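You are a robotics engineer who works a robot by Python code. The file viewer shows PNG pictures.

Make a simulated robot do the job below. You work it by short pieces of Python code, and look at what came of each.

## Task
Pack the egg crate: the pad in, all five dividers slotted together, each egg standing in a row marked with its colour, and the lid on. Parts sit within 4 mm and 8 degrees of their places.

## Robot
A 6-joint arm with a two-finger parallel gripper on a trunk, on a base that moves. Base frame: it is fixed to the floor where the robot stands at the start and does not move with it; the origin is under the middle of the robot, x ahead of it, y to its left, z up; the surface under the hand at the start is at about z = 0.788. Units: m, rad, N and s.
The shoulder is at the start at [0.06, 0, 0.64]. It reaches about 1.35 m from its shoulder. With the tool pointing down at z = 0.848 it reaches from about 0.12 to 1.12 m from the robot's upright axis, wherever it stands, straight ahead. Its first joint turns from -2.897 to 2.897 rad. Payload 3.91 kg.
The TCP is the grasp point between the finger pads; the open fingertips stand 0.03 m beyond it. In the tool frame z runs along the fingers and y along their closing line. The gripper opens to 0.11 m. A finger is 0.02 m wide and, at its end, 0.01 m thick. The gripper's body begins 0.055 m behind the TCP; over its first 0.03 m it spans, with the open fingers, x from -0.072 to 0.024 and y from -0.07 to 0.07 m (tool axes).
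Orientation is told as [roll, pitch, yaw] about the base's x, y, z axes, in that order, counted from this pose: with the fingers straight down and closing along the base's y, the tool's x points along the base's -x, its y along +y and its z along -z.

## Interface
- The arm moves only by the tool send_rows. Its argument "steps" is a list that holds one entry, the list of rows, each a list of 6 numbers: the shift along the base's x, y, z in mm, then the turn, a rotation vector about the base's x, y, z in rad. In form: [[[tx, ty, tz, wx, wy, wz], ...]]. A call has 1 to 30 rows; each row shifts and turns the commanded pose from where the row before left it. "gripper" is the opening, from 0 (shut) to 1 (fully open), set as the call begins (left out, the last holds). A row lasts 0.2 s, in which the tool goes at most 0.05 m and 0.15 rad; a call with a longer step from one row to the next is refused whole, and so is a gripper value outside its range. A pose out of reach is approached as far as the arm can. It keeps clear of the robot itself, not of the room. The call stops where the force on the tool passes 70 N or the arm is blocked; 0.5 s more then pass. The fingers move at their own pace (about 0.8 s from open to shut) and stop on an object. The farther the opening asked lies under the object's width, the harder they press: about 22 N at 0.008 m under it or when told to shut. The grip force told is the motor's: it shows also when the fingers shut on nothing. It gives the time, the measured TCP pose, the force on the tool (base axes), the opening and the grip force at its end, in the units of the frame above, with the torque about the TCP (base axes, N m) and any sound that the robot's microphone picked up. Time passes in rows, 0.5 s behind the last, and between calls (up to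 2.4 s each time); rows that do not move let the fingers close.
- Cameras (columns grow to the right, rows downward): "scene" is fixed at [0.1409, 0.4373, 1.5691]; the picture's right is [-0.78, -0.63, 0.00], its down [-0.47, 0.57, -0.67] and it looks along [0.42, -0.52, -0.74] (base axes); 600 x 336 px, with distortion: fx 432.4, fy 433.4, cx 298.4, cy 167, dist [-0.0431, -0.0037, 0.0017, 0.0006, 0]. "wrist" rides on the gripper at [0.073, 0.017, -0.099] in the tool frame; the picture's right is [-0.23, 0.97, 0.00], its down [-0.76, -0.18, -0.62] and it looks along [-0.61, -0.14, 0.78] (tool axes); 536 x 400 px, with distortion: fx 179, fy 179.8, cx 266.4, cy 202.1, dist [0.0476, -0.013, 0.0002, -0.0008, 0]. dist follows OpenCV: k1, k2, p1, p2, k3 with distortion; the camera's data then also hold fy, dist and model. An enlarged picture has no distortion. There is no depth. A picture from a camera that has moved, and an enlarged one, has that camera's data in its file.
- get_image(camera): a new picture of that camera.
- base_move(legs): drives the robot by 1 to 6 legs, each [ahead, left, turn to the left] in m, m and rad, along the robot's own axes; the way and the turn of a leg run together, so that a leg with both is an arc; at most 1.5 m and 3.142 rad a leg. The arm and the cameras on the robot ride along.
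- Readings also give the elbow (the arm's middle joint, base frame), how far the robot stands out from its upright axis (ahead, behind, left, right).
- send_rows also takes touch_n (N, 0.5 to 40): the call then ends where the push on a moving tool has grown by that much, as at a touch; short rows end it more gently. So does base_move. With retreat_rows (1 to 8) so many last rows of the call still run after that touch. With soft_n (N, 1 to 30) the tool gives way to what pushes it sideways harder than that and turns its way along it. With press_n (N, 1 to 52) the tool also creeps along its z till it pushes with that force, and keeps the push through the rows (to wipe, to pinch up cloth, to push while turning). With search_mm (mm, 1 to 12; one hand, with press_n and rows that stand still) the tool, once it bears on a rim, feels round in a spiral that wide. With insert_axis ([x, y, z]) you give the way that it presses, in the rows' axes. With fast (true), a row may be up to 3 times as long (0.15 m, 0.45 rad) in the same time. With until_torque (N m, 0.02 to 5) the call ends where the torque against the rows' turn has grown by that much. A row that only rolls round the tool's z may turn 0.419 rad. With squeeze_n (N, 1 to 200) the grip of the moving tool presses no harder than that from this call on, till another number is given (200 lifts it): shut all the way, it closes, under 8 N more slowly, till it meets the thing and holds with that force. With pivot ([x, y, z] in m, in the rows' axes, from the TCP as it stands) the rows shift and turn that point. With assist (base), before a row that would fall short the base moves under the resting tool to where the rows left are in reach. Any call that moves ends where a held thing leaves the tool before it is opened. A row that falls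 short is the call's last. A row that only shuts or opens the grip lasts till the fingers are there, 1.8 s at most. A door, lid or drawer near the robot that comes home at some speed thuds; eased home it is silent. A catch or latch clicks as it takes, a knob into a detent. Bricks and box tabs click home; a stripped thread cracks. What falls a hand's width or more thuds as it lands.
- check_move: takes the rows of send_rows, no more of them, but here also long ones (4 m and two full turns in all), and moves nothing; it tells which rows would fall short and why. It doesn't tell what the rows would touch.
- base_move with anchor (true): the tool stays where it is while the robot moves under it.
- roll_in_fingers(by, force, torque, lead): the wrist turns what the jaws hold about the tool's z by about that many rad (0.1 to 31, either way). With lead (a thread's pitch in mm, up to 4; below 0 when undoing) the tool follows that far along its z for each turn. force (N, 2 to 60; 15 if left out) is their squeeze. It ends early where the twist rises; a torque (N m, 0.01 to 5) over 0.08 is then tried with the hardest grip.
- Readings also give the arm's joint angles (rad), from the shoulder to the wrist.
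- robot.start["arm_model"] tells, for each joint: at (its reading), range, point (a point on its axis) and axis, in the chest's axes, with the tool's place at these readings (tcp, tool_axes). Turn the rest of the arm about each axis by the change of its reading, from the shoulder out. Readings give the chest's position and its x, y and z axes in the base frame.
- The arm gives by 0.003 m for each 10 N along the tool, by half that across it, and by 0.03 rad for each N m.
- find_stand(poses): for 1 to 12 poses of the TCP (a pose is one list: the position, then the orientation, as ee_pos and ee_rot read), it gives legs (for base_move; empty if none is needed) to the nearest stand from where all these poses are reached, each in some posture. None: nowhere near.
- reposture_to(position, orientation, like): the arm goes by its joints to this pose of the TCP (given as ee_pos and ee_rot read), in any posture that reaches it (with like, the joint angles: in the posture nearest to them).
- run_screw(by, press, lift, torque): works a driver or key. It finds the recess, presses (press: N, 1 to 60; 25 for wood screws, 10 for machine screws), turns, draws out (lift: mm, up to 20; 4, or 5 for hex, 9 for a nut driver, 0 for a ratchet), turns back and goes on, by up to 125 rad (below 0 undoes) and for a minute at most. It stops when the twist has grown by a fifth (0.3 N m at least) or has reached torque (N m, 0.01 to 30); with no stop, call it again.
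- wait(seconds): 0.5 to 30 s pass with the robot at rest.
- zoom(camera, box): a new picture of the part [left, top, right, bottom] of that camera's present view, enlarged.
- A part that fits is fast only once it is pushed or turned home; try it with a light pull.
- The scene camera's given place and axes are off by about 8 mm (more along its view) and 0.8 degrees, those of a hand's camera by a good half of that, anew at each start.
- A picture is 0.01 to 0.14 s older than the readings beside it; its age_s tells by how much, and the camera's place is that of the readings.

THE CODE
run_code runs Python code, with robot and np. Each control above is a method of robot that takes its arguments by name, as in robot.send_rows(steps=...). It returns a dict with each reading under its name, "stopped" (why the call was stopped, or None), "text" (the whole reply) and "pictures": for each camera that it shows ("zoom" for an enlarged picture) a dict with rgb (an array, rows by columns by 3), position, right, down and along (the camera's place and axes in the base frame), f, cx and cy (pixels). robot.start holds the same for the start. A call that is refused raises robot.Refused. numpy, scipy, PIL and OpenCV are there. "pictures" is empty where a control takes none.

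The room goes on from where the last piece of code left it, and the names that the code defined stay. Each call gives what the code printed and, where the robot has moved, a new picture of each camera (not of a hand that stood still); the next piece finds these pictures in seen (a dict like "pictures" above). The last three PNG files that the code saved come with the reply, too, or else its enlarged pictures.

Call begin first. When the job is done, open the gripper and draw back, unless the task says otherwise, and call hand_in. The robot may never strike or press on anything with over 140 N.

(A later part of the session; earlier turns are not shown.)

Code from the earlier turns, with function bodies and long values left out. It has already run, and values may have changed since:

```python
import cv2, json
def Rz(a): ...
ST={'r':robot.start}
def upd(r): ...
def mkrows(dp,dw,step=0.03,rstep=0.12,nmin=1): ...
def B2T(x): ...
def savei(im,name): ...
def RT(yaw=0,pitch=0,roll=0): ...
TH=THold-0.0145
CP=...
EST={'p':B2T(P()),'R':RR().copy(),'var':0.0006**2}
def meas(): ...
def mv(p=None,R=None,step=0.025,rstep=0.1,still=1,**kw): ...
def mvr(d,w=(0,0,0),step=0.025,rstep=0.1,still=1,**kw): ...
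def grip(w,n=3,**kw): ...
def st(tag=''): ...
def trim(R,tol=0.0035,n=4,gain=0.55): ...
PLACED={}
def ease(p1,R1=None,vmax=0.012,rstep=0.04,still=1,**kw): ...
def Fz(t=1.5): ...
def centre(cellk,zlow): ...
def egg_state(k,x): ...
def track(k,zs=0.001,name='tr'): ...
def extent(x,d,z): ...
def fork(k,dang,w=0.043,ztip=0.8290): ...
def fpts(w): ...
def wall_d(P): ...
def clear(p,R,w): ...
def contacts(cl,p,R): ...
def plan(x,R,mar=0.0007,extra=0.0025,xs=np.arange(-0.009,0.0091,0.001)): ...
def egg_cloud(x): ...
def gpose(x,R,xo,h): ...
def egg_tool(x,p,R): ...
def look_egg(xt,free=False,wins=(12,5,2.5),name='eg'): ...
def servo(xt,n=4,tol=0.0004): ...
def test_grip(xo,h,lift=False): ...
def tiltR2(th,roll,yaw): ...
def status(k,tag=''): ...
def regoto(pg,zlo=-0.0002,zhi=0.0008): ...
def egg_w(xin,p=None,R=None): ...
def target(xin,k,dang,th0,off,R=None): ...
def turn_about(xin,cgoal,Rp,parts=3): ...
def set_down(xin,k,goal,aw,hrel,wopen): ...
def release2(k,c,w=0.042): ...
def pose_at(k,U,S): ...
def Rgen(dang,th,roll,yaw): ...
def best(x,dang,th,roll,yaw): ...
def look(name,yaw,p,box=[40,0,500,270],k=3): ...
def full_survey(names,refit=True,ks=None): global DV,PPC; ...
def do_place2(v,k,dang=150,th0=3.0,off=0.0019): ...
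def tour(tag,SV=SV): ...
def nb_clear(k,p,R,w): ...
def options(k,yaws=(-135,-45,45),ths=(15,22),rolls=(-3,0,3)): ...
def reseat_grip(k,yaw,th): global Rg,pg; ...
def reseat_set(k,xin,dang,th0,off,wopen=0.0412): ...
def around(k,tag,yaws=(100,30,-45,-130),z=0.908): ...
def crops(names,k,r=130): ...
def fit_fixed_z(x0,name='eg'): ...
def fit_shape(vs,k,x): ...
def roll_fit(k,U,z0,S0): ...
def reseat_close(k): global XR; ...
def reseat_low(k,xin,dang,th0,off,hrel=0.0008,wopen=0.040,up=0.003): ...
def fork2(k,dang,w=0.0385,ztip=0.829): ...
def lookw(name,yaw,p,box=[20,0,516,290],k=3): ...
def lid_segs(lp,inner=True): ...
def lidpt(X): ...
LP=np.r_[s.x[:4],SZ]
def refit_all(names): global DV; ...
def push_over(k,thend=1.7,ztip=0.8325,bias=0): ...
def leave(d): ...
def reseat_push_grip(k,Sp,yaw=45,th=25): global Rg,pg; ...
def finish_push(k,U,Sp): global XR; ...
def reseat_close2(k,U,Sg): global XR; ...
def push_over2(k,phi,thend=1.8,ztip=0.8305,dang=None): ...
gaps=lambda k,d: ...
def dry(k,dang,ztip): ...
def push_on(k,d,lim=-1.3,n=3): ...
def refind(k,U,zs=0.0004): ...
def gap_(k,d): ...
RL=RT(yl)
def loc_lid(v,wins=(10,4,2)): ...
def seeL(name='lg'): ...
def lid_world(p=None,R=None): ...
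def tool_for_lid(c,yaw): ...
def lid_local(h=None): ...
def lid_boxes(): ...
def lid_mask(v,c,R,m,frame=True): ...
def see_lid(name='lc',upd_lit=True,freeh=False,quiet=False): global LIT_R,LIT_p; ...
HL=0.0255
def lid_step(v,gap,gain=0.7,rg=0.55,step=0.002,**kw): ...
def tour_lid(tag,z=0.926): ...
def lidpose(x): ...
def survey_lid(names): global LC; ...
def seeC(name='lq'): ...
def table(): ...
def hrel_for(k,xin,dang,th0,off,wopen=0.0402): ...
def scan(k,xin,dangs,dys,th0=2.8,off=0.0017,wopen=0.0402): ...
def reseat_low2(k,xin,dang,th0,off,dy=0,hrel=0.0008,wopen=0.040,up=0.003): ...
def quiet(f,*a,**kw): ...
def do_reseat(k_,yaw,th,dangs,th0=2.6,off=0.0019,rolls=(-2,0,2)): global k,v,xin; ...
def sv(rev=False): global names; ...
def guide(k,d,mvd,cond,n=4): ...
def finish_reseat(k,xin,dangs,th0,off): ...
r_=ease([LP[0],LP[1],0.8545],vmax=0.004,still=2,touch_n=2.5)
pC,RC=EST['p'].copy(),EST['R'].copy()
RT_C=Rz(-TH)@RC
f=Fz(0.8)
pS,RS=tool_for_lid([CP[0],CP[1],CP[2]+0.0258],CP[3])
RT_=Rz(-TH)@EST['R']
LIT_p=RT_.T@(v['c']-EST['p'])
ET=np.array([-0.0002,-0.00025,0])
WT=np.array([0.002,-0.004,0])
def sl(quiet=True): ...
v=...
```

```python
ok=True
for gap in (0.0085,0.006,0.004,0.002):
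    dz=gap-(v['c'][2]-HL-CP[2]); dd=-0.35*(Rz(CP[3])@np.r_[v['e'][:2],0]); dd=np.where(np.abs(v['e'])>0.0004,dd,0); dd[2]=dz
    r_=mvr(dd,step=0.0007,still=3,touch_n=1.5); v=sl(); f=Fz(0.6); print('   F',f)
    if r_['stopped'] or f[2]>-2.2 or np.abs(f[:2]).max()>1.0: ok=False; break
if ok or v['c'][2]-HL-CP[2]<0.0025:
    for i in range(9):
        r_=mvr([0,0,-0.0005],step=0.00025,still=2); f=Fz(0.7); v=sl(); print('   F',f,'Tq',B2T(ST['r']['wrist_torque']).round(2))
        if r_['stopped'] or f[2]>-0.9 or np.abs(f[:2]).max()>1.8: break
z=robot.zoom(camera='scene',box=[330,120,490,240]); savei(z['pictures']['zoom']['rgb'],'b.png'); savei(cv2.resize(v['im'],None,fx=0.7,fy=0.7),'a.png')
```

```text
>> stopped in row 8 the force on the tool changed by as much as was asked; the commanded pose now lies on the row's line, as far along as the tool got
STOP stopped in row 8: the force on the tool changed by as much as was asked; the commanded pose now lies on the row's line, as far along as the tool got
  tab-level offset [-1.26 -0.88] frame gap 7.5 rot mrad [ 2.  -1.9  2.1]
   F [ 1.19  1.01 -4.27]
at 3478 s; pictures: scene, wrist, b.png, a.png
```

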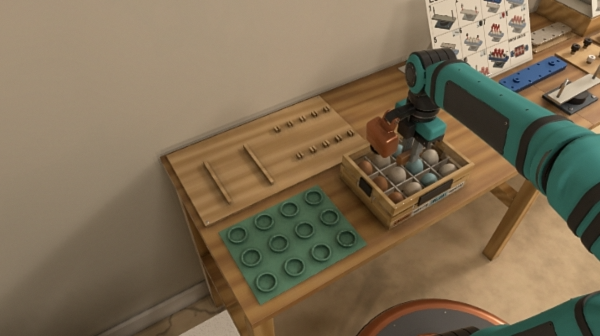

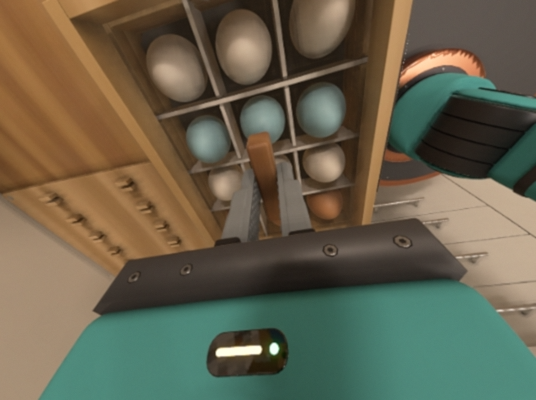

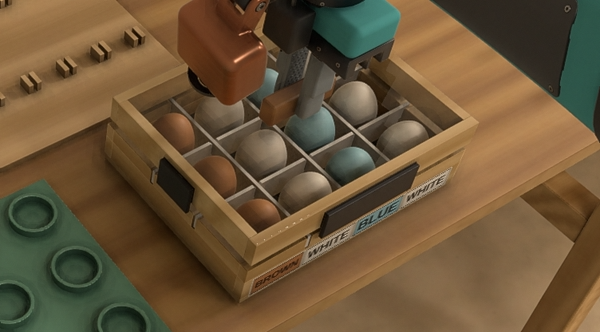

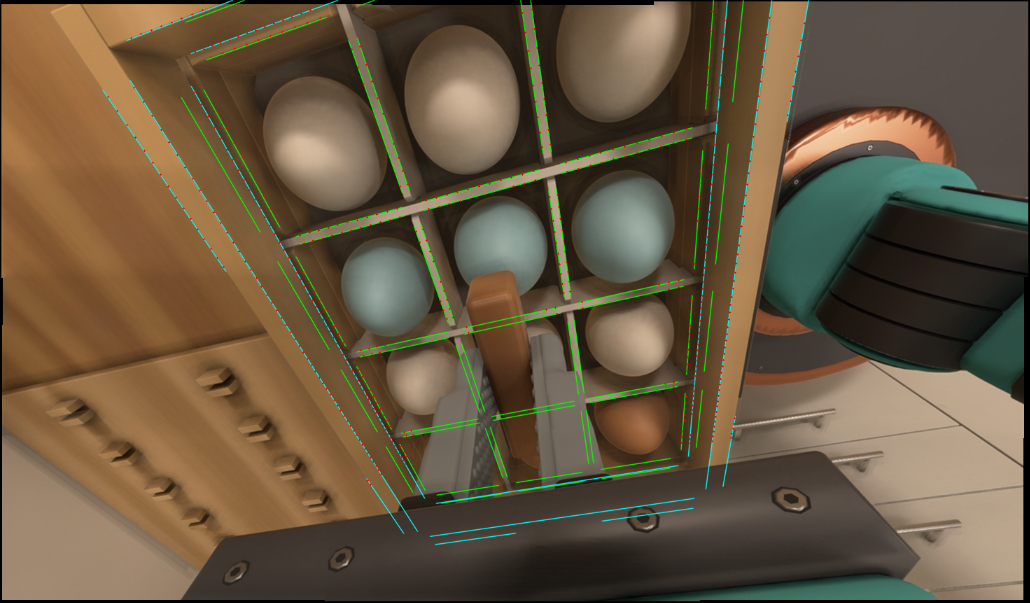

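```python
def centre_lid(v,n=4,tol=0.00045):
    for i in range(n):
        if np.abs(v['e'][:2]).max()<tol: break
        mvr(-0.5*(Rz(CP[3])@np.r_[v['e'][:2],0]),step=0.0004,still=2); v=sl()
    return v
v=centre_lid(v); f=Fz(0.6); print('   F',f)
for gap in (0.0055,0.0035,0.002):
    dz=gap-(v['c'][2]-HL-CP[2])
    r_=mvr([0,0,dz],step=0.0006,still=2); v=sl(); v=centre_lid(v,n=2,tol=0.0006); f=Fz(0.6); print('   F',f)
    if r_['stopped'] or f[2]>-1.8 or np.abs(f[:2]).max()>1.5: break
savei(cv2.resize(v['im'],None,fx=0.7,fy=0.7),'a.png')
```

```text
tab-level offset [-0.54 -0.82] frame gap 7.3 rot mrad [3.5 1.8 2.9]
  tab-level offset [-0.32 -0.36] frame gap 7.3 rot mrad [0.5 3.2 2.6]
   F [-0.1  -0.23 -3.17]
  tab-level offset [-0.26  0.09] frame gap 6.8 rot mrad [ 0.9 -1.9  2.4]
   F [ 0.15 -0.35 -3.02]
  tab-level offset [-1.17 -0.32] frame gap 4.2 rot mrad [ 3.1 -1.4  1.9]
  tab-level offset [-0.25  0.22] frame gap 3.2 rot mrad [ 2.8 -0.7  2.3]
   F [-0.25 -0.3  -3.1 ]
  tab-level offset [-0.69 -0.18] frame gap 2.6 rot mrad [ 4.3 -3.4  1. ]
   F [-0.07  0.12 -2.74]
at 3487 s; pictures: scene, wrist, a.png
```

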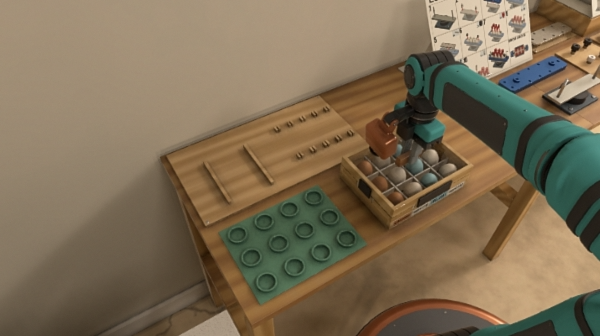

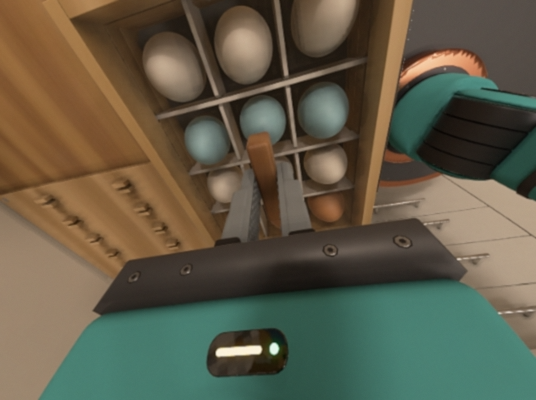

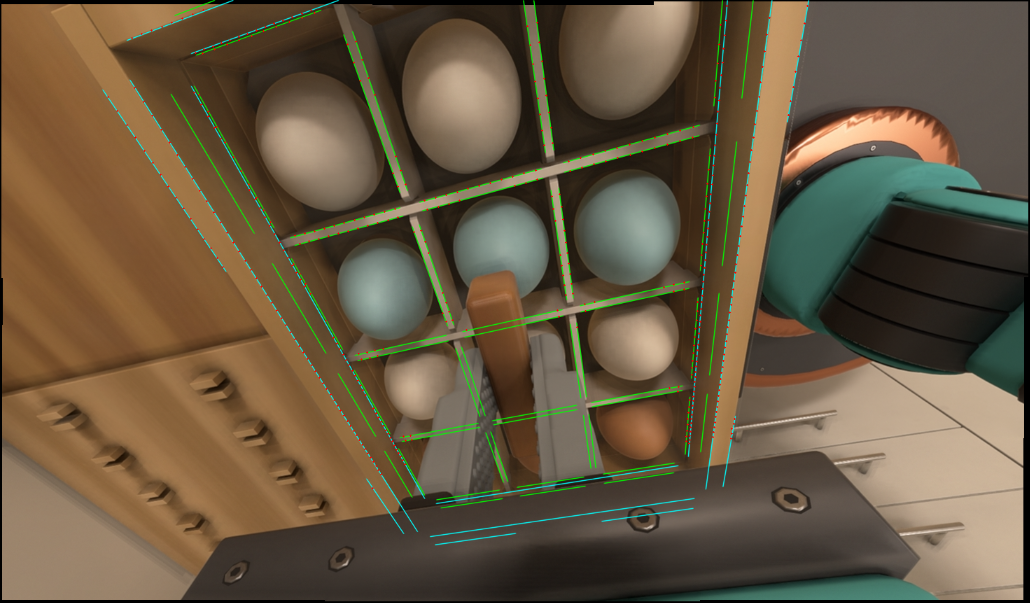

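```python
for i in range(10):
    dd=np.where(np.abs(v['e'])>0.00045,-0.35*v['e'],0); dd[2]=-0.0006
    r_=mvr(dd,step=0.0003,still=2); f=Fz(0.6); v=sl(); print('   F',f,'Tq',B2T(ST['r']['wrist_torque']).round(2))
    if r_['stopped'] or f[2]>-0.9 or np.abs(f[:2]).max()>1.8: break
z=robot.zoom(camera='scene',box=[330,120,490,240]); savei(z['pictures']['zoom']['rgb'],'b.png')
```

```text
tab-level offset [ 0.24 -0.19] frame gap 1.7 rot mrad [ 3.5 -1.   1.8]
   F [-0.12  0.14 -2.96] Tq [0. 0. 0.]
  tab-level offset [ 0.18 -0.16] frame gap 1.6 rot mrad [3.3 2.  2.9]
   F [-0.02 -0.34 -3.47] Tq [ 0.01  0.   -0.01]
  tab-level offset [0.4  0.14] frame gap 0.8 rot mrad [ 6.7 -1.4  2.6]
   F [-0.22 -0.06 -3.16] Tq [-0.    0.01 -0.01]
  tab-level offset [-0.18 -0.33] frame gap 0.6 rot mrad [ 6.3 -4.5  3.5]
   F [ 0.26  0.26 -0.09] Tq [ 0.13 -0.1   0.08]
at 3494 s; pictures: scene, wrist, b.png
```

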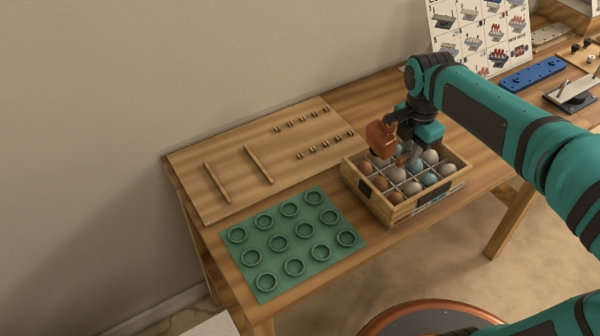

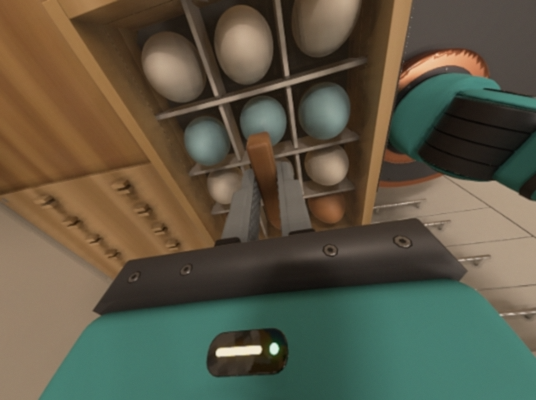

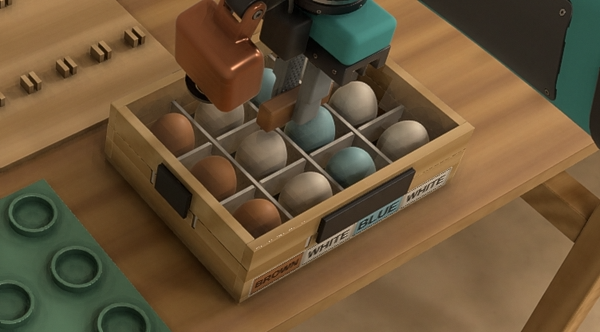

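```python
z0=meas()[2]; tot=0
def rawz(dz,step=0.0005,still=2):
    r=upd(robot.send_rows(steps=[mkrows(np.array([0,0,dz]),np.zeros(3),step,0.1)+[[0.]*6]*still]))
    F=B2T(r.get('mean force',r['contact_force'])); ex={k_:r[k_] for k_ in r if k_ not in robot.start and k_ not in ("joints allow a turn about the tool's z of",'mean force')}
    print(round(dz*1000,1),'F',F.round(1),'z',round(meas()[2]*1000,1),'w',r['grip_width'],r['stopped'],ex); return r,F
for i in range(7):
    r_,F=rawz(-0.0015); tot+=0.0015
    if r_['stopped'] or F[2]>18 or np.abs(F[:2]).max()>7: break
v=sl(); print(r_['text'][-500:])
for i in range(8):
    r_,F=rawz(max(0.0005,min(0.002,(F[2]-0.3)*0.00022)))
    if F[2]<1.2: break
v=sl(); EST['p']=EST['p'].copy()
z=robot.zoom(camera='scene',box=[330,120,490,240]); savei(z['pictures']['zoom']['rgb'],'b.png')
```

```text
-1.5 F [-2.1 -0.1  3. ] z 890.9 w 0.0159 None {}
-1.5 F [-1.2 -2.1  8.3] z 890.9 w 0.0159 None {}
-1.5 F [ 0.2  0.6 12.3] z 890.8 w 0.0159 None {}
-1.5 F [ 0.3  1.3 13. ] z 890.8 w 0.0159 None {}
-1.5 F [ 0.7  0.7 18.3] z 890.7 w 0.0158 None {}
  tab-level offset [ 0.5  -0.49] frame gap 0.5 rot mrad [ 3.5 -5.3  3.1]
253]
contact_force: [1.2, 1.1, 17.5]
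mean force: [0.9, 0.45, 18.26]
wrist_torque: [0.01, -0.08, 0.01]
grip_width: 0.0158
finger_force: 21.4
joint angles: [0.658, -0.305, 0.0, 2.189, -0.003, 1.26, -1.909]
elbow: [-0.0444, 0.0838, 1.2206]
joints allow a turn about the tool's z of: [4.887, -1.047]
robot x, y, heading: [0.0008, 0.001, -0.001]
stands out: [0.457, 0.305, 0.305, 0.336]
chest position: [0.0596, 0.0001, 0.6402]
chest axes: [[1.0, 0.0, -0.0008], [0.0, 1.0, -0.0001], [0.0008, 0.0001, 1.0]]
2.0 F [ 0.7  0.7 15.8] z 890.7 w 0.0156 None {}
2.0 F [0.2 0.8 8.3] z 890.6 w 0.0156 None {}
1.8 F [ 2.7 -0.8  5.6] z 890.6 w 0.0156 None {}
1.2 F [1.6 1.  2.9] z 890.5 w 0.0156 None {}
0.6 F [ 0.   0.3 -0.3] z 890.4 w 0.0158 None {}
  tab-level offset [ 0.48 -0.58] frame gap 0.5 rot mrad [ 3.6 -6.1  2.2]
at 3505 s; pictures: scene, wrist, b.png
```

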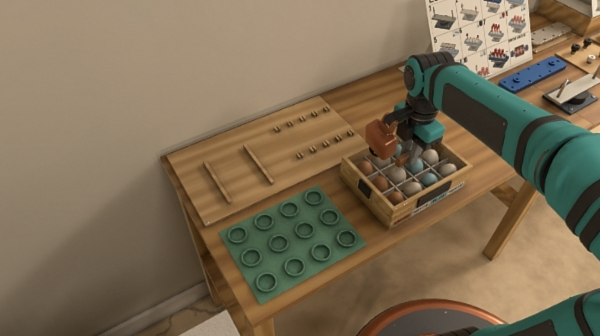

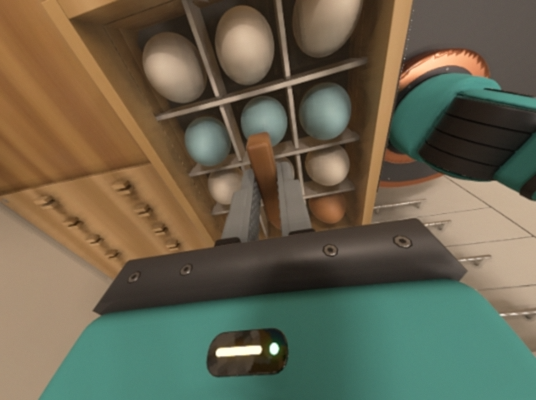

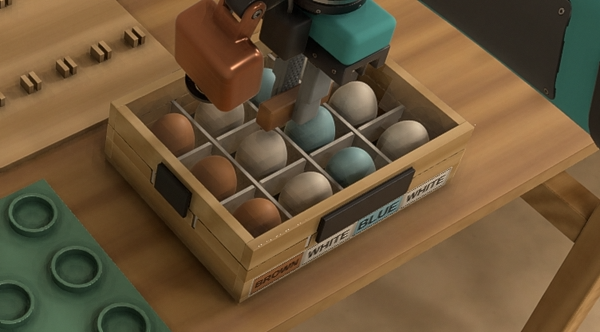

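```python
grip(0.034,n=5); mvr([0,0,0.012],step=0.003,still=0); mvr([0,0,0.03],step=0.008,still=1)
LC=np.r_[CP[0]+0.0004,CP[1],CP[2]+0.0258,0,0,CP[3]+0.002]
names=tour_lid('q')
savei(survey_lid(names),'sv.png'); table()
```

```text
n 3351 med 0.17 lid rel crate mm [ 0.8  -0.76 25.88] (nominal z 25.5 ) tilt mrad [ 0.8 -0.6] yaw mrad 2.8
(1, 0.5) [53, 31, 42, 18, 45, 31, 24, 55] 0.21 z 810.9 lean [-4.4 -5.6] 7.1 was [-3.5 -5.5] S [-1.2 -1.8] U [0.3 0.1] from cell [-0.6 -2.6] 2.7
(0, 0.5) [31, 16, 40, 25, 43, 21, 25, 40] 0.19 z 811.1 lean [-3.4 -3.9] 5.2 was [-4.1 -3.3] S [-1.8 -1.6] U [-0.6 -0.3] from cell [-1.1 -2.5] 2.7
(-1, -0.5) [37, 44, 27, 38, 24, 52, 47, 14] 0.22 z 810.9 lean [-1.   7.2] 7.2 was [-1.6  6.7] S [-1.   1.8] U [-0.7 -0.6] from cell [0.  1.6] 1.6
(-1, 0.5) [54, 26, 35, 23, 60, 57, 39, 46] 0.19 z 811.1 lean [-3.7 -4.8] 6.1 was [-4.  -4.3] S [-1.9 -1.6] U [-0.6  0.1] from cell [-1.1 -2.7] 2.9
(1, -1.5) [0, 52, 32, 41, 12, 39, 51, 42] 0.2 z 811.1 lean [-2.1  4.8] 5.3 was [-1.8  4.4] S [-1.4  2.1] U [-0.7  0.4] from cell [-0.3  2. ] 2.0
(0, -0.5) [25, 33, 31, 41, 19, 29, 39, 23] 0.19 z 811.0 lean [-3.8 -2.4] 4.5 was [-4.1 -1.9] S [-2.5 -0.7] U [-1.1  0.1] from cell [-1.6 -1.5] 2.2
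(1, -0.5) [60, 43, 36, 47, 32, 56, 38, 48] 0.22 z 811.0 lean [-4.3  4. ] 5.9 was [-4.1  4. ] S [-1.2  3.1] U [0.2 1.7] from cell [-0.4  2.9] 2.9
(0, -1.5) [0, 60, 40, 54, 32, 45, 57, 36] 0.2 z 811.1 lean [-2.2  3.7] 4.3 was [-2.2  3.4] S [-1.2  1.9] U [-0.4  0.6] from cell [-0.   1.6] 1.6
(0, 1.5) [43, 8, 54, 42, 60, 0, 42, 60] 0.17 z 810.9 lean [-3.6 -3.8] 5.2 was [-3.6 -3.1] S [-1.7 -1.8] U [-0.5 -0.5] from cell [-1.1 -2.6] 2.9
(1, 1.5) [43, 5, 41, 30, 54, 0, 16, 40] 0.18 z 810.8 lean [-3.  -4.1] 5.1 was [-2.7 -4.2] S [-1.3 -2. ] U [-0.3 -0.6] from cell [-0.7 -2.7] 2.8
(-1, -1.5) [0, 60, 20, 60, 20, 50, 50, 10] 0.19 z 810.7 lean [-5.2 -2.8] 5.8 was [-5.3 -2.3] S [-2.8 -1.3] U [-1.1 -0.3] from cell [-1.9 -2.2] 2.9
(-1, 1.5) [19, 14, 43, 13, 60, 0, 33, 49] 0.21 z 811.0 lean [-0.9 -4.7] 4.8 was [-2.1 -3.7] S [-1.4 -2.3] U [-1.1 -0.7] from cell [-0.7 -3.3] 3.4
(-1, 1.5) lean 4.8 dir 259 S [-1.4 -2.3] 2.7 238 U [-1.1 -0.7] hole [ 0.8 -0.7] off 3.4 mid 3.8
(0, 1.5) lean 5.2 dir 227 S [-1.7 -1.8] 2.5 227 U [-0.5 -0.5] hole [ 0.8 -0.6] off 2.9 mid 3.3
(1, 1.5) lean 5.1 dir 234 S [-1.3 -2. ] 2.4 237 U [-0.3 -0.6] hole [ 0.8 -0.4] off 2.8 mid 3.2
(-1, 0.5) lean 6.1 dir 233 S [-1.9 -1.6] 2.4 220 U [-0.6  0.1] hole [ 1.  -0.7] off 2.9 mid 3.4
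(0, 0.5) lean 5.2 dir 229 S [-1.8 -1.6] 2.4 222 U [-0.6 -0.3] hole [ 1.  -0.6] off 2.7 mid 3.1
(1, 0.5) lean 7.1 dir 232 S [-1.2 -1.8] 2.2 236 U [0.3 0.1] hole [ 1.  -0.4] off 2.7 mid 3.3
(-1, -0.5) lean 7.2 dir 98 S [-1.   1.8] 2.1 120 U [-0.7 -0.6] hole [ 1.1 -0.7] off 1.6 mid 2.2
(0, -0.5) lean 4.5 dir 212 S [-2.5 -0.7] 2.6 196 U [-1.1  0.1] hole [ 1.1 -0.6] off 2.2 mid 2.6
(1, -0.5) lean 5.9 dir 137 S [-1.2  3.1] 3.3 112 U [0.2 1.7] hole [ 1.1 -0.4] off 2.9 mid 3.4
(-1, -1.5) lean 5.8 dir 208 S [-2.8 -1.3] 3.1 204 U [-1.1 -0.3] hole [ 1.3 -0.7] off 2.9 mid 3.4
(0, -1.5) lean 4.3 dir 120 S [-1.2  1.9] 2.2 121 U [-0.4  0.6] hole [ 1.3 -0.6] off 1.6 mid 1.9
(1, -1.5) lean 5.3 dir 114 S [-1.4  2.1] 2.5 124 U [-0.7  0.4] hole [ 1.3 -0.4] off 2.0 mid 2.4
at 3531 s; pictures: scene, wrist, sv.png
```

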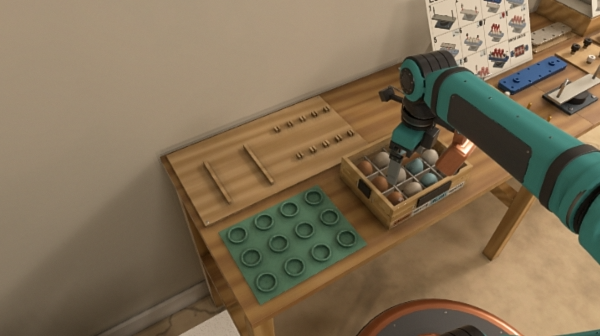

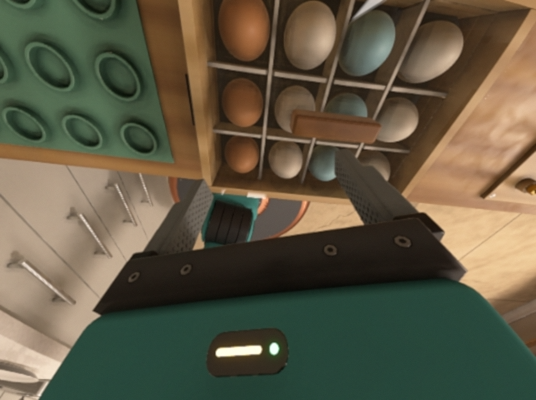

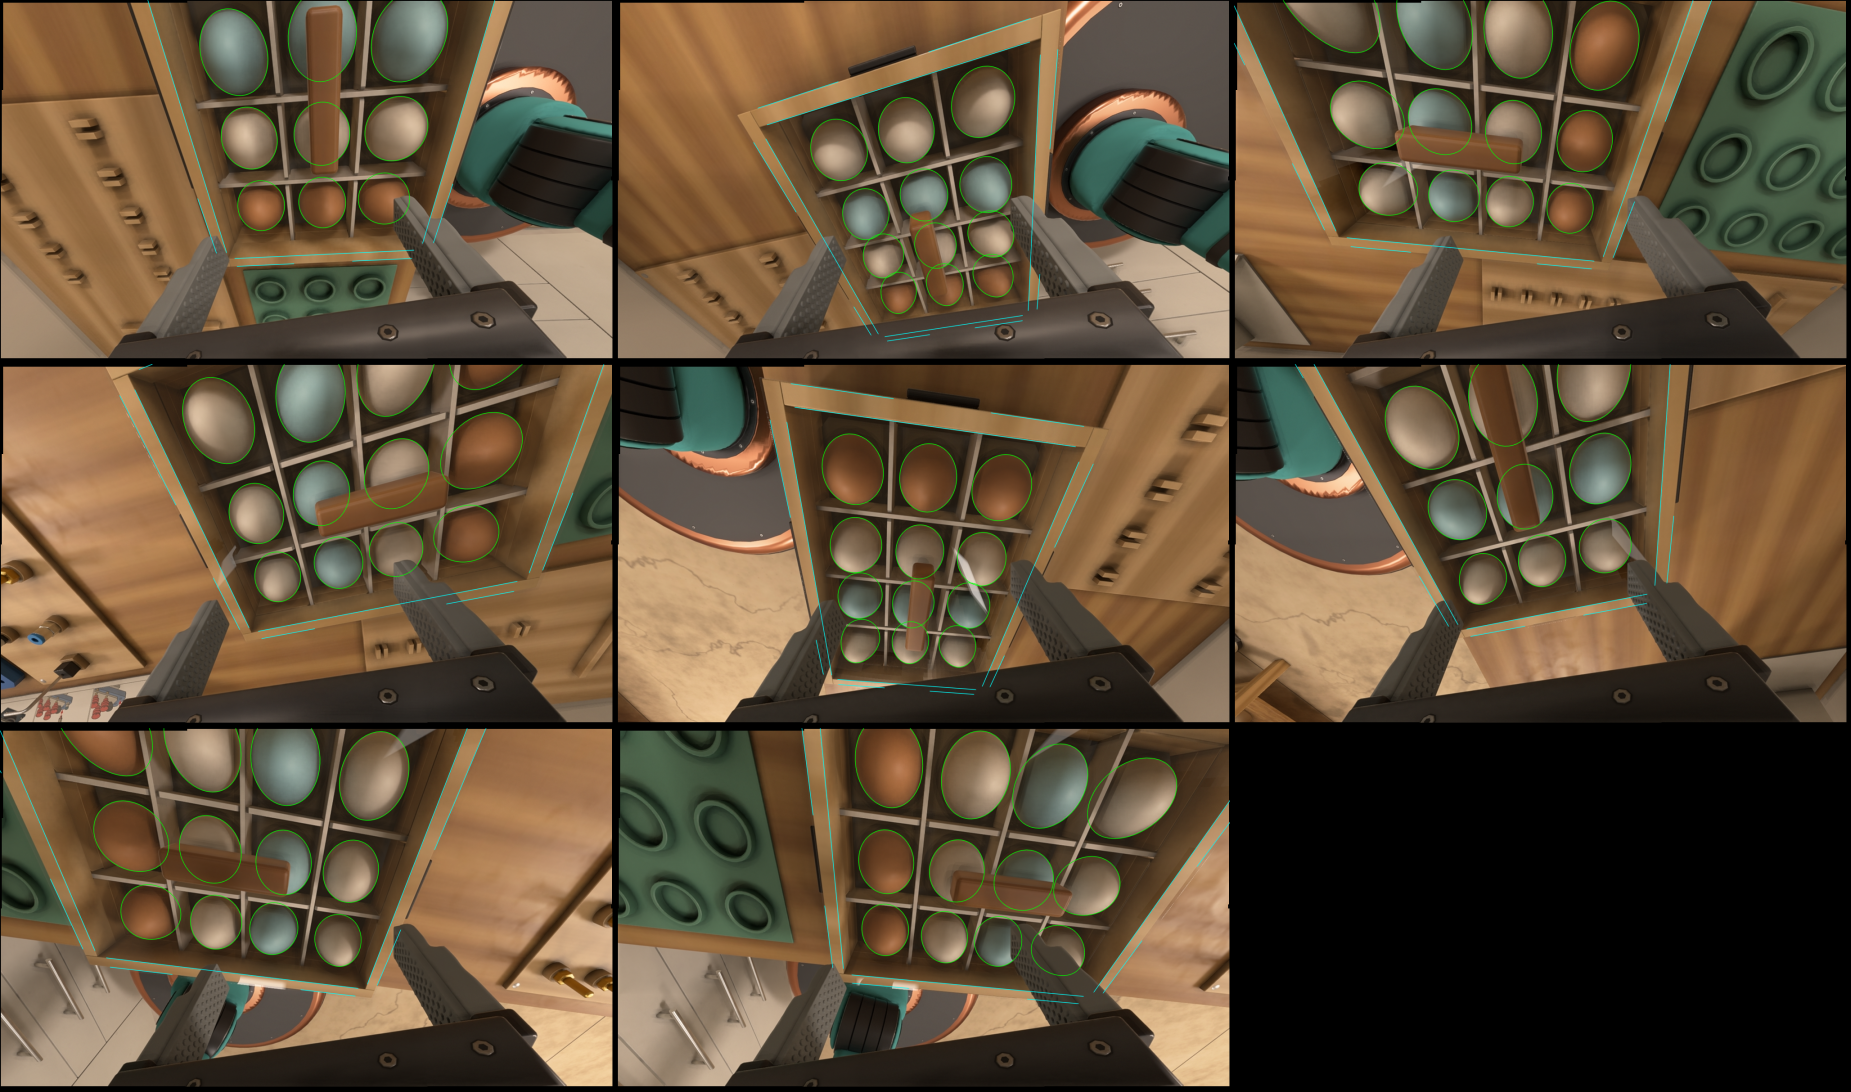

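```python
mvr([0,0,0.06],step=0.02,still=0,gripper=1.0); mv([0.42,-0.16,1.12],RT(-60),step=0.03,still=2); st()
z=robot.zoom(camera='scene',box=[335,125,480,235]); savei(z['pictures']['zoom']['rgb'],'b.png')
```

```text
est [ 421. -162. 1120.] meas [ 421. -162. 1120.] rpyT [   -6.     6. -1044.] F [0.  0.4 0.6] Tq [ 0.02 -0.02 -0.01] w 0.11 ff 0.1
at 3537 s; pictures: scene, wrist, b.png
```

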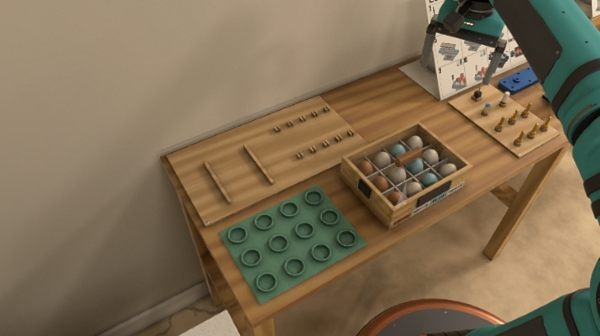

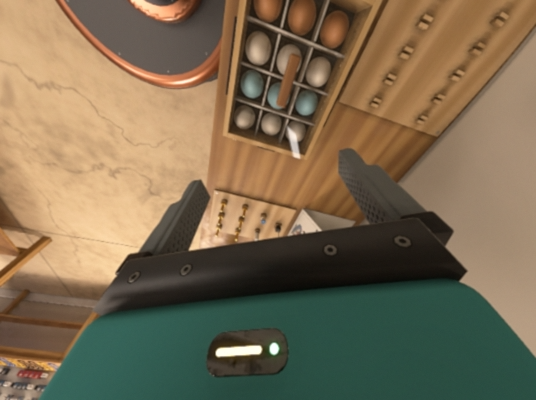

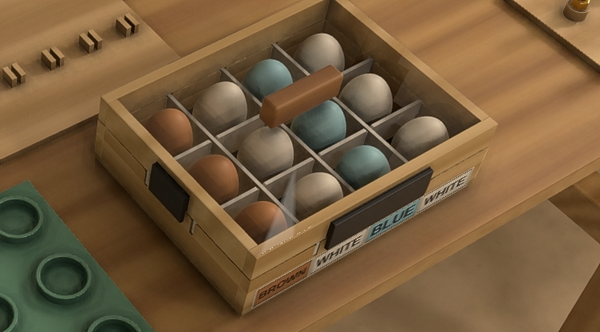

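Request:
hand_in()

```text
Handed in.
```

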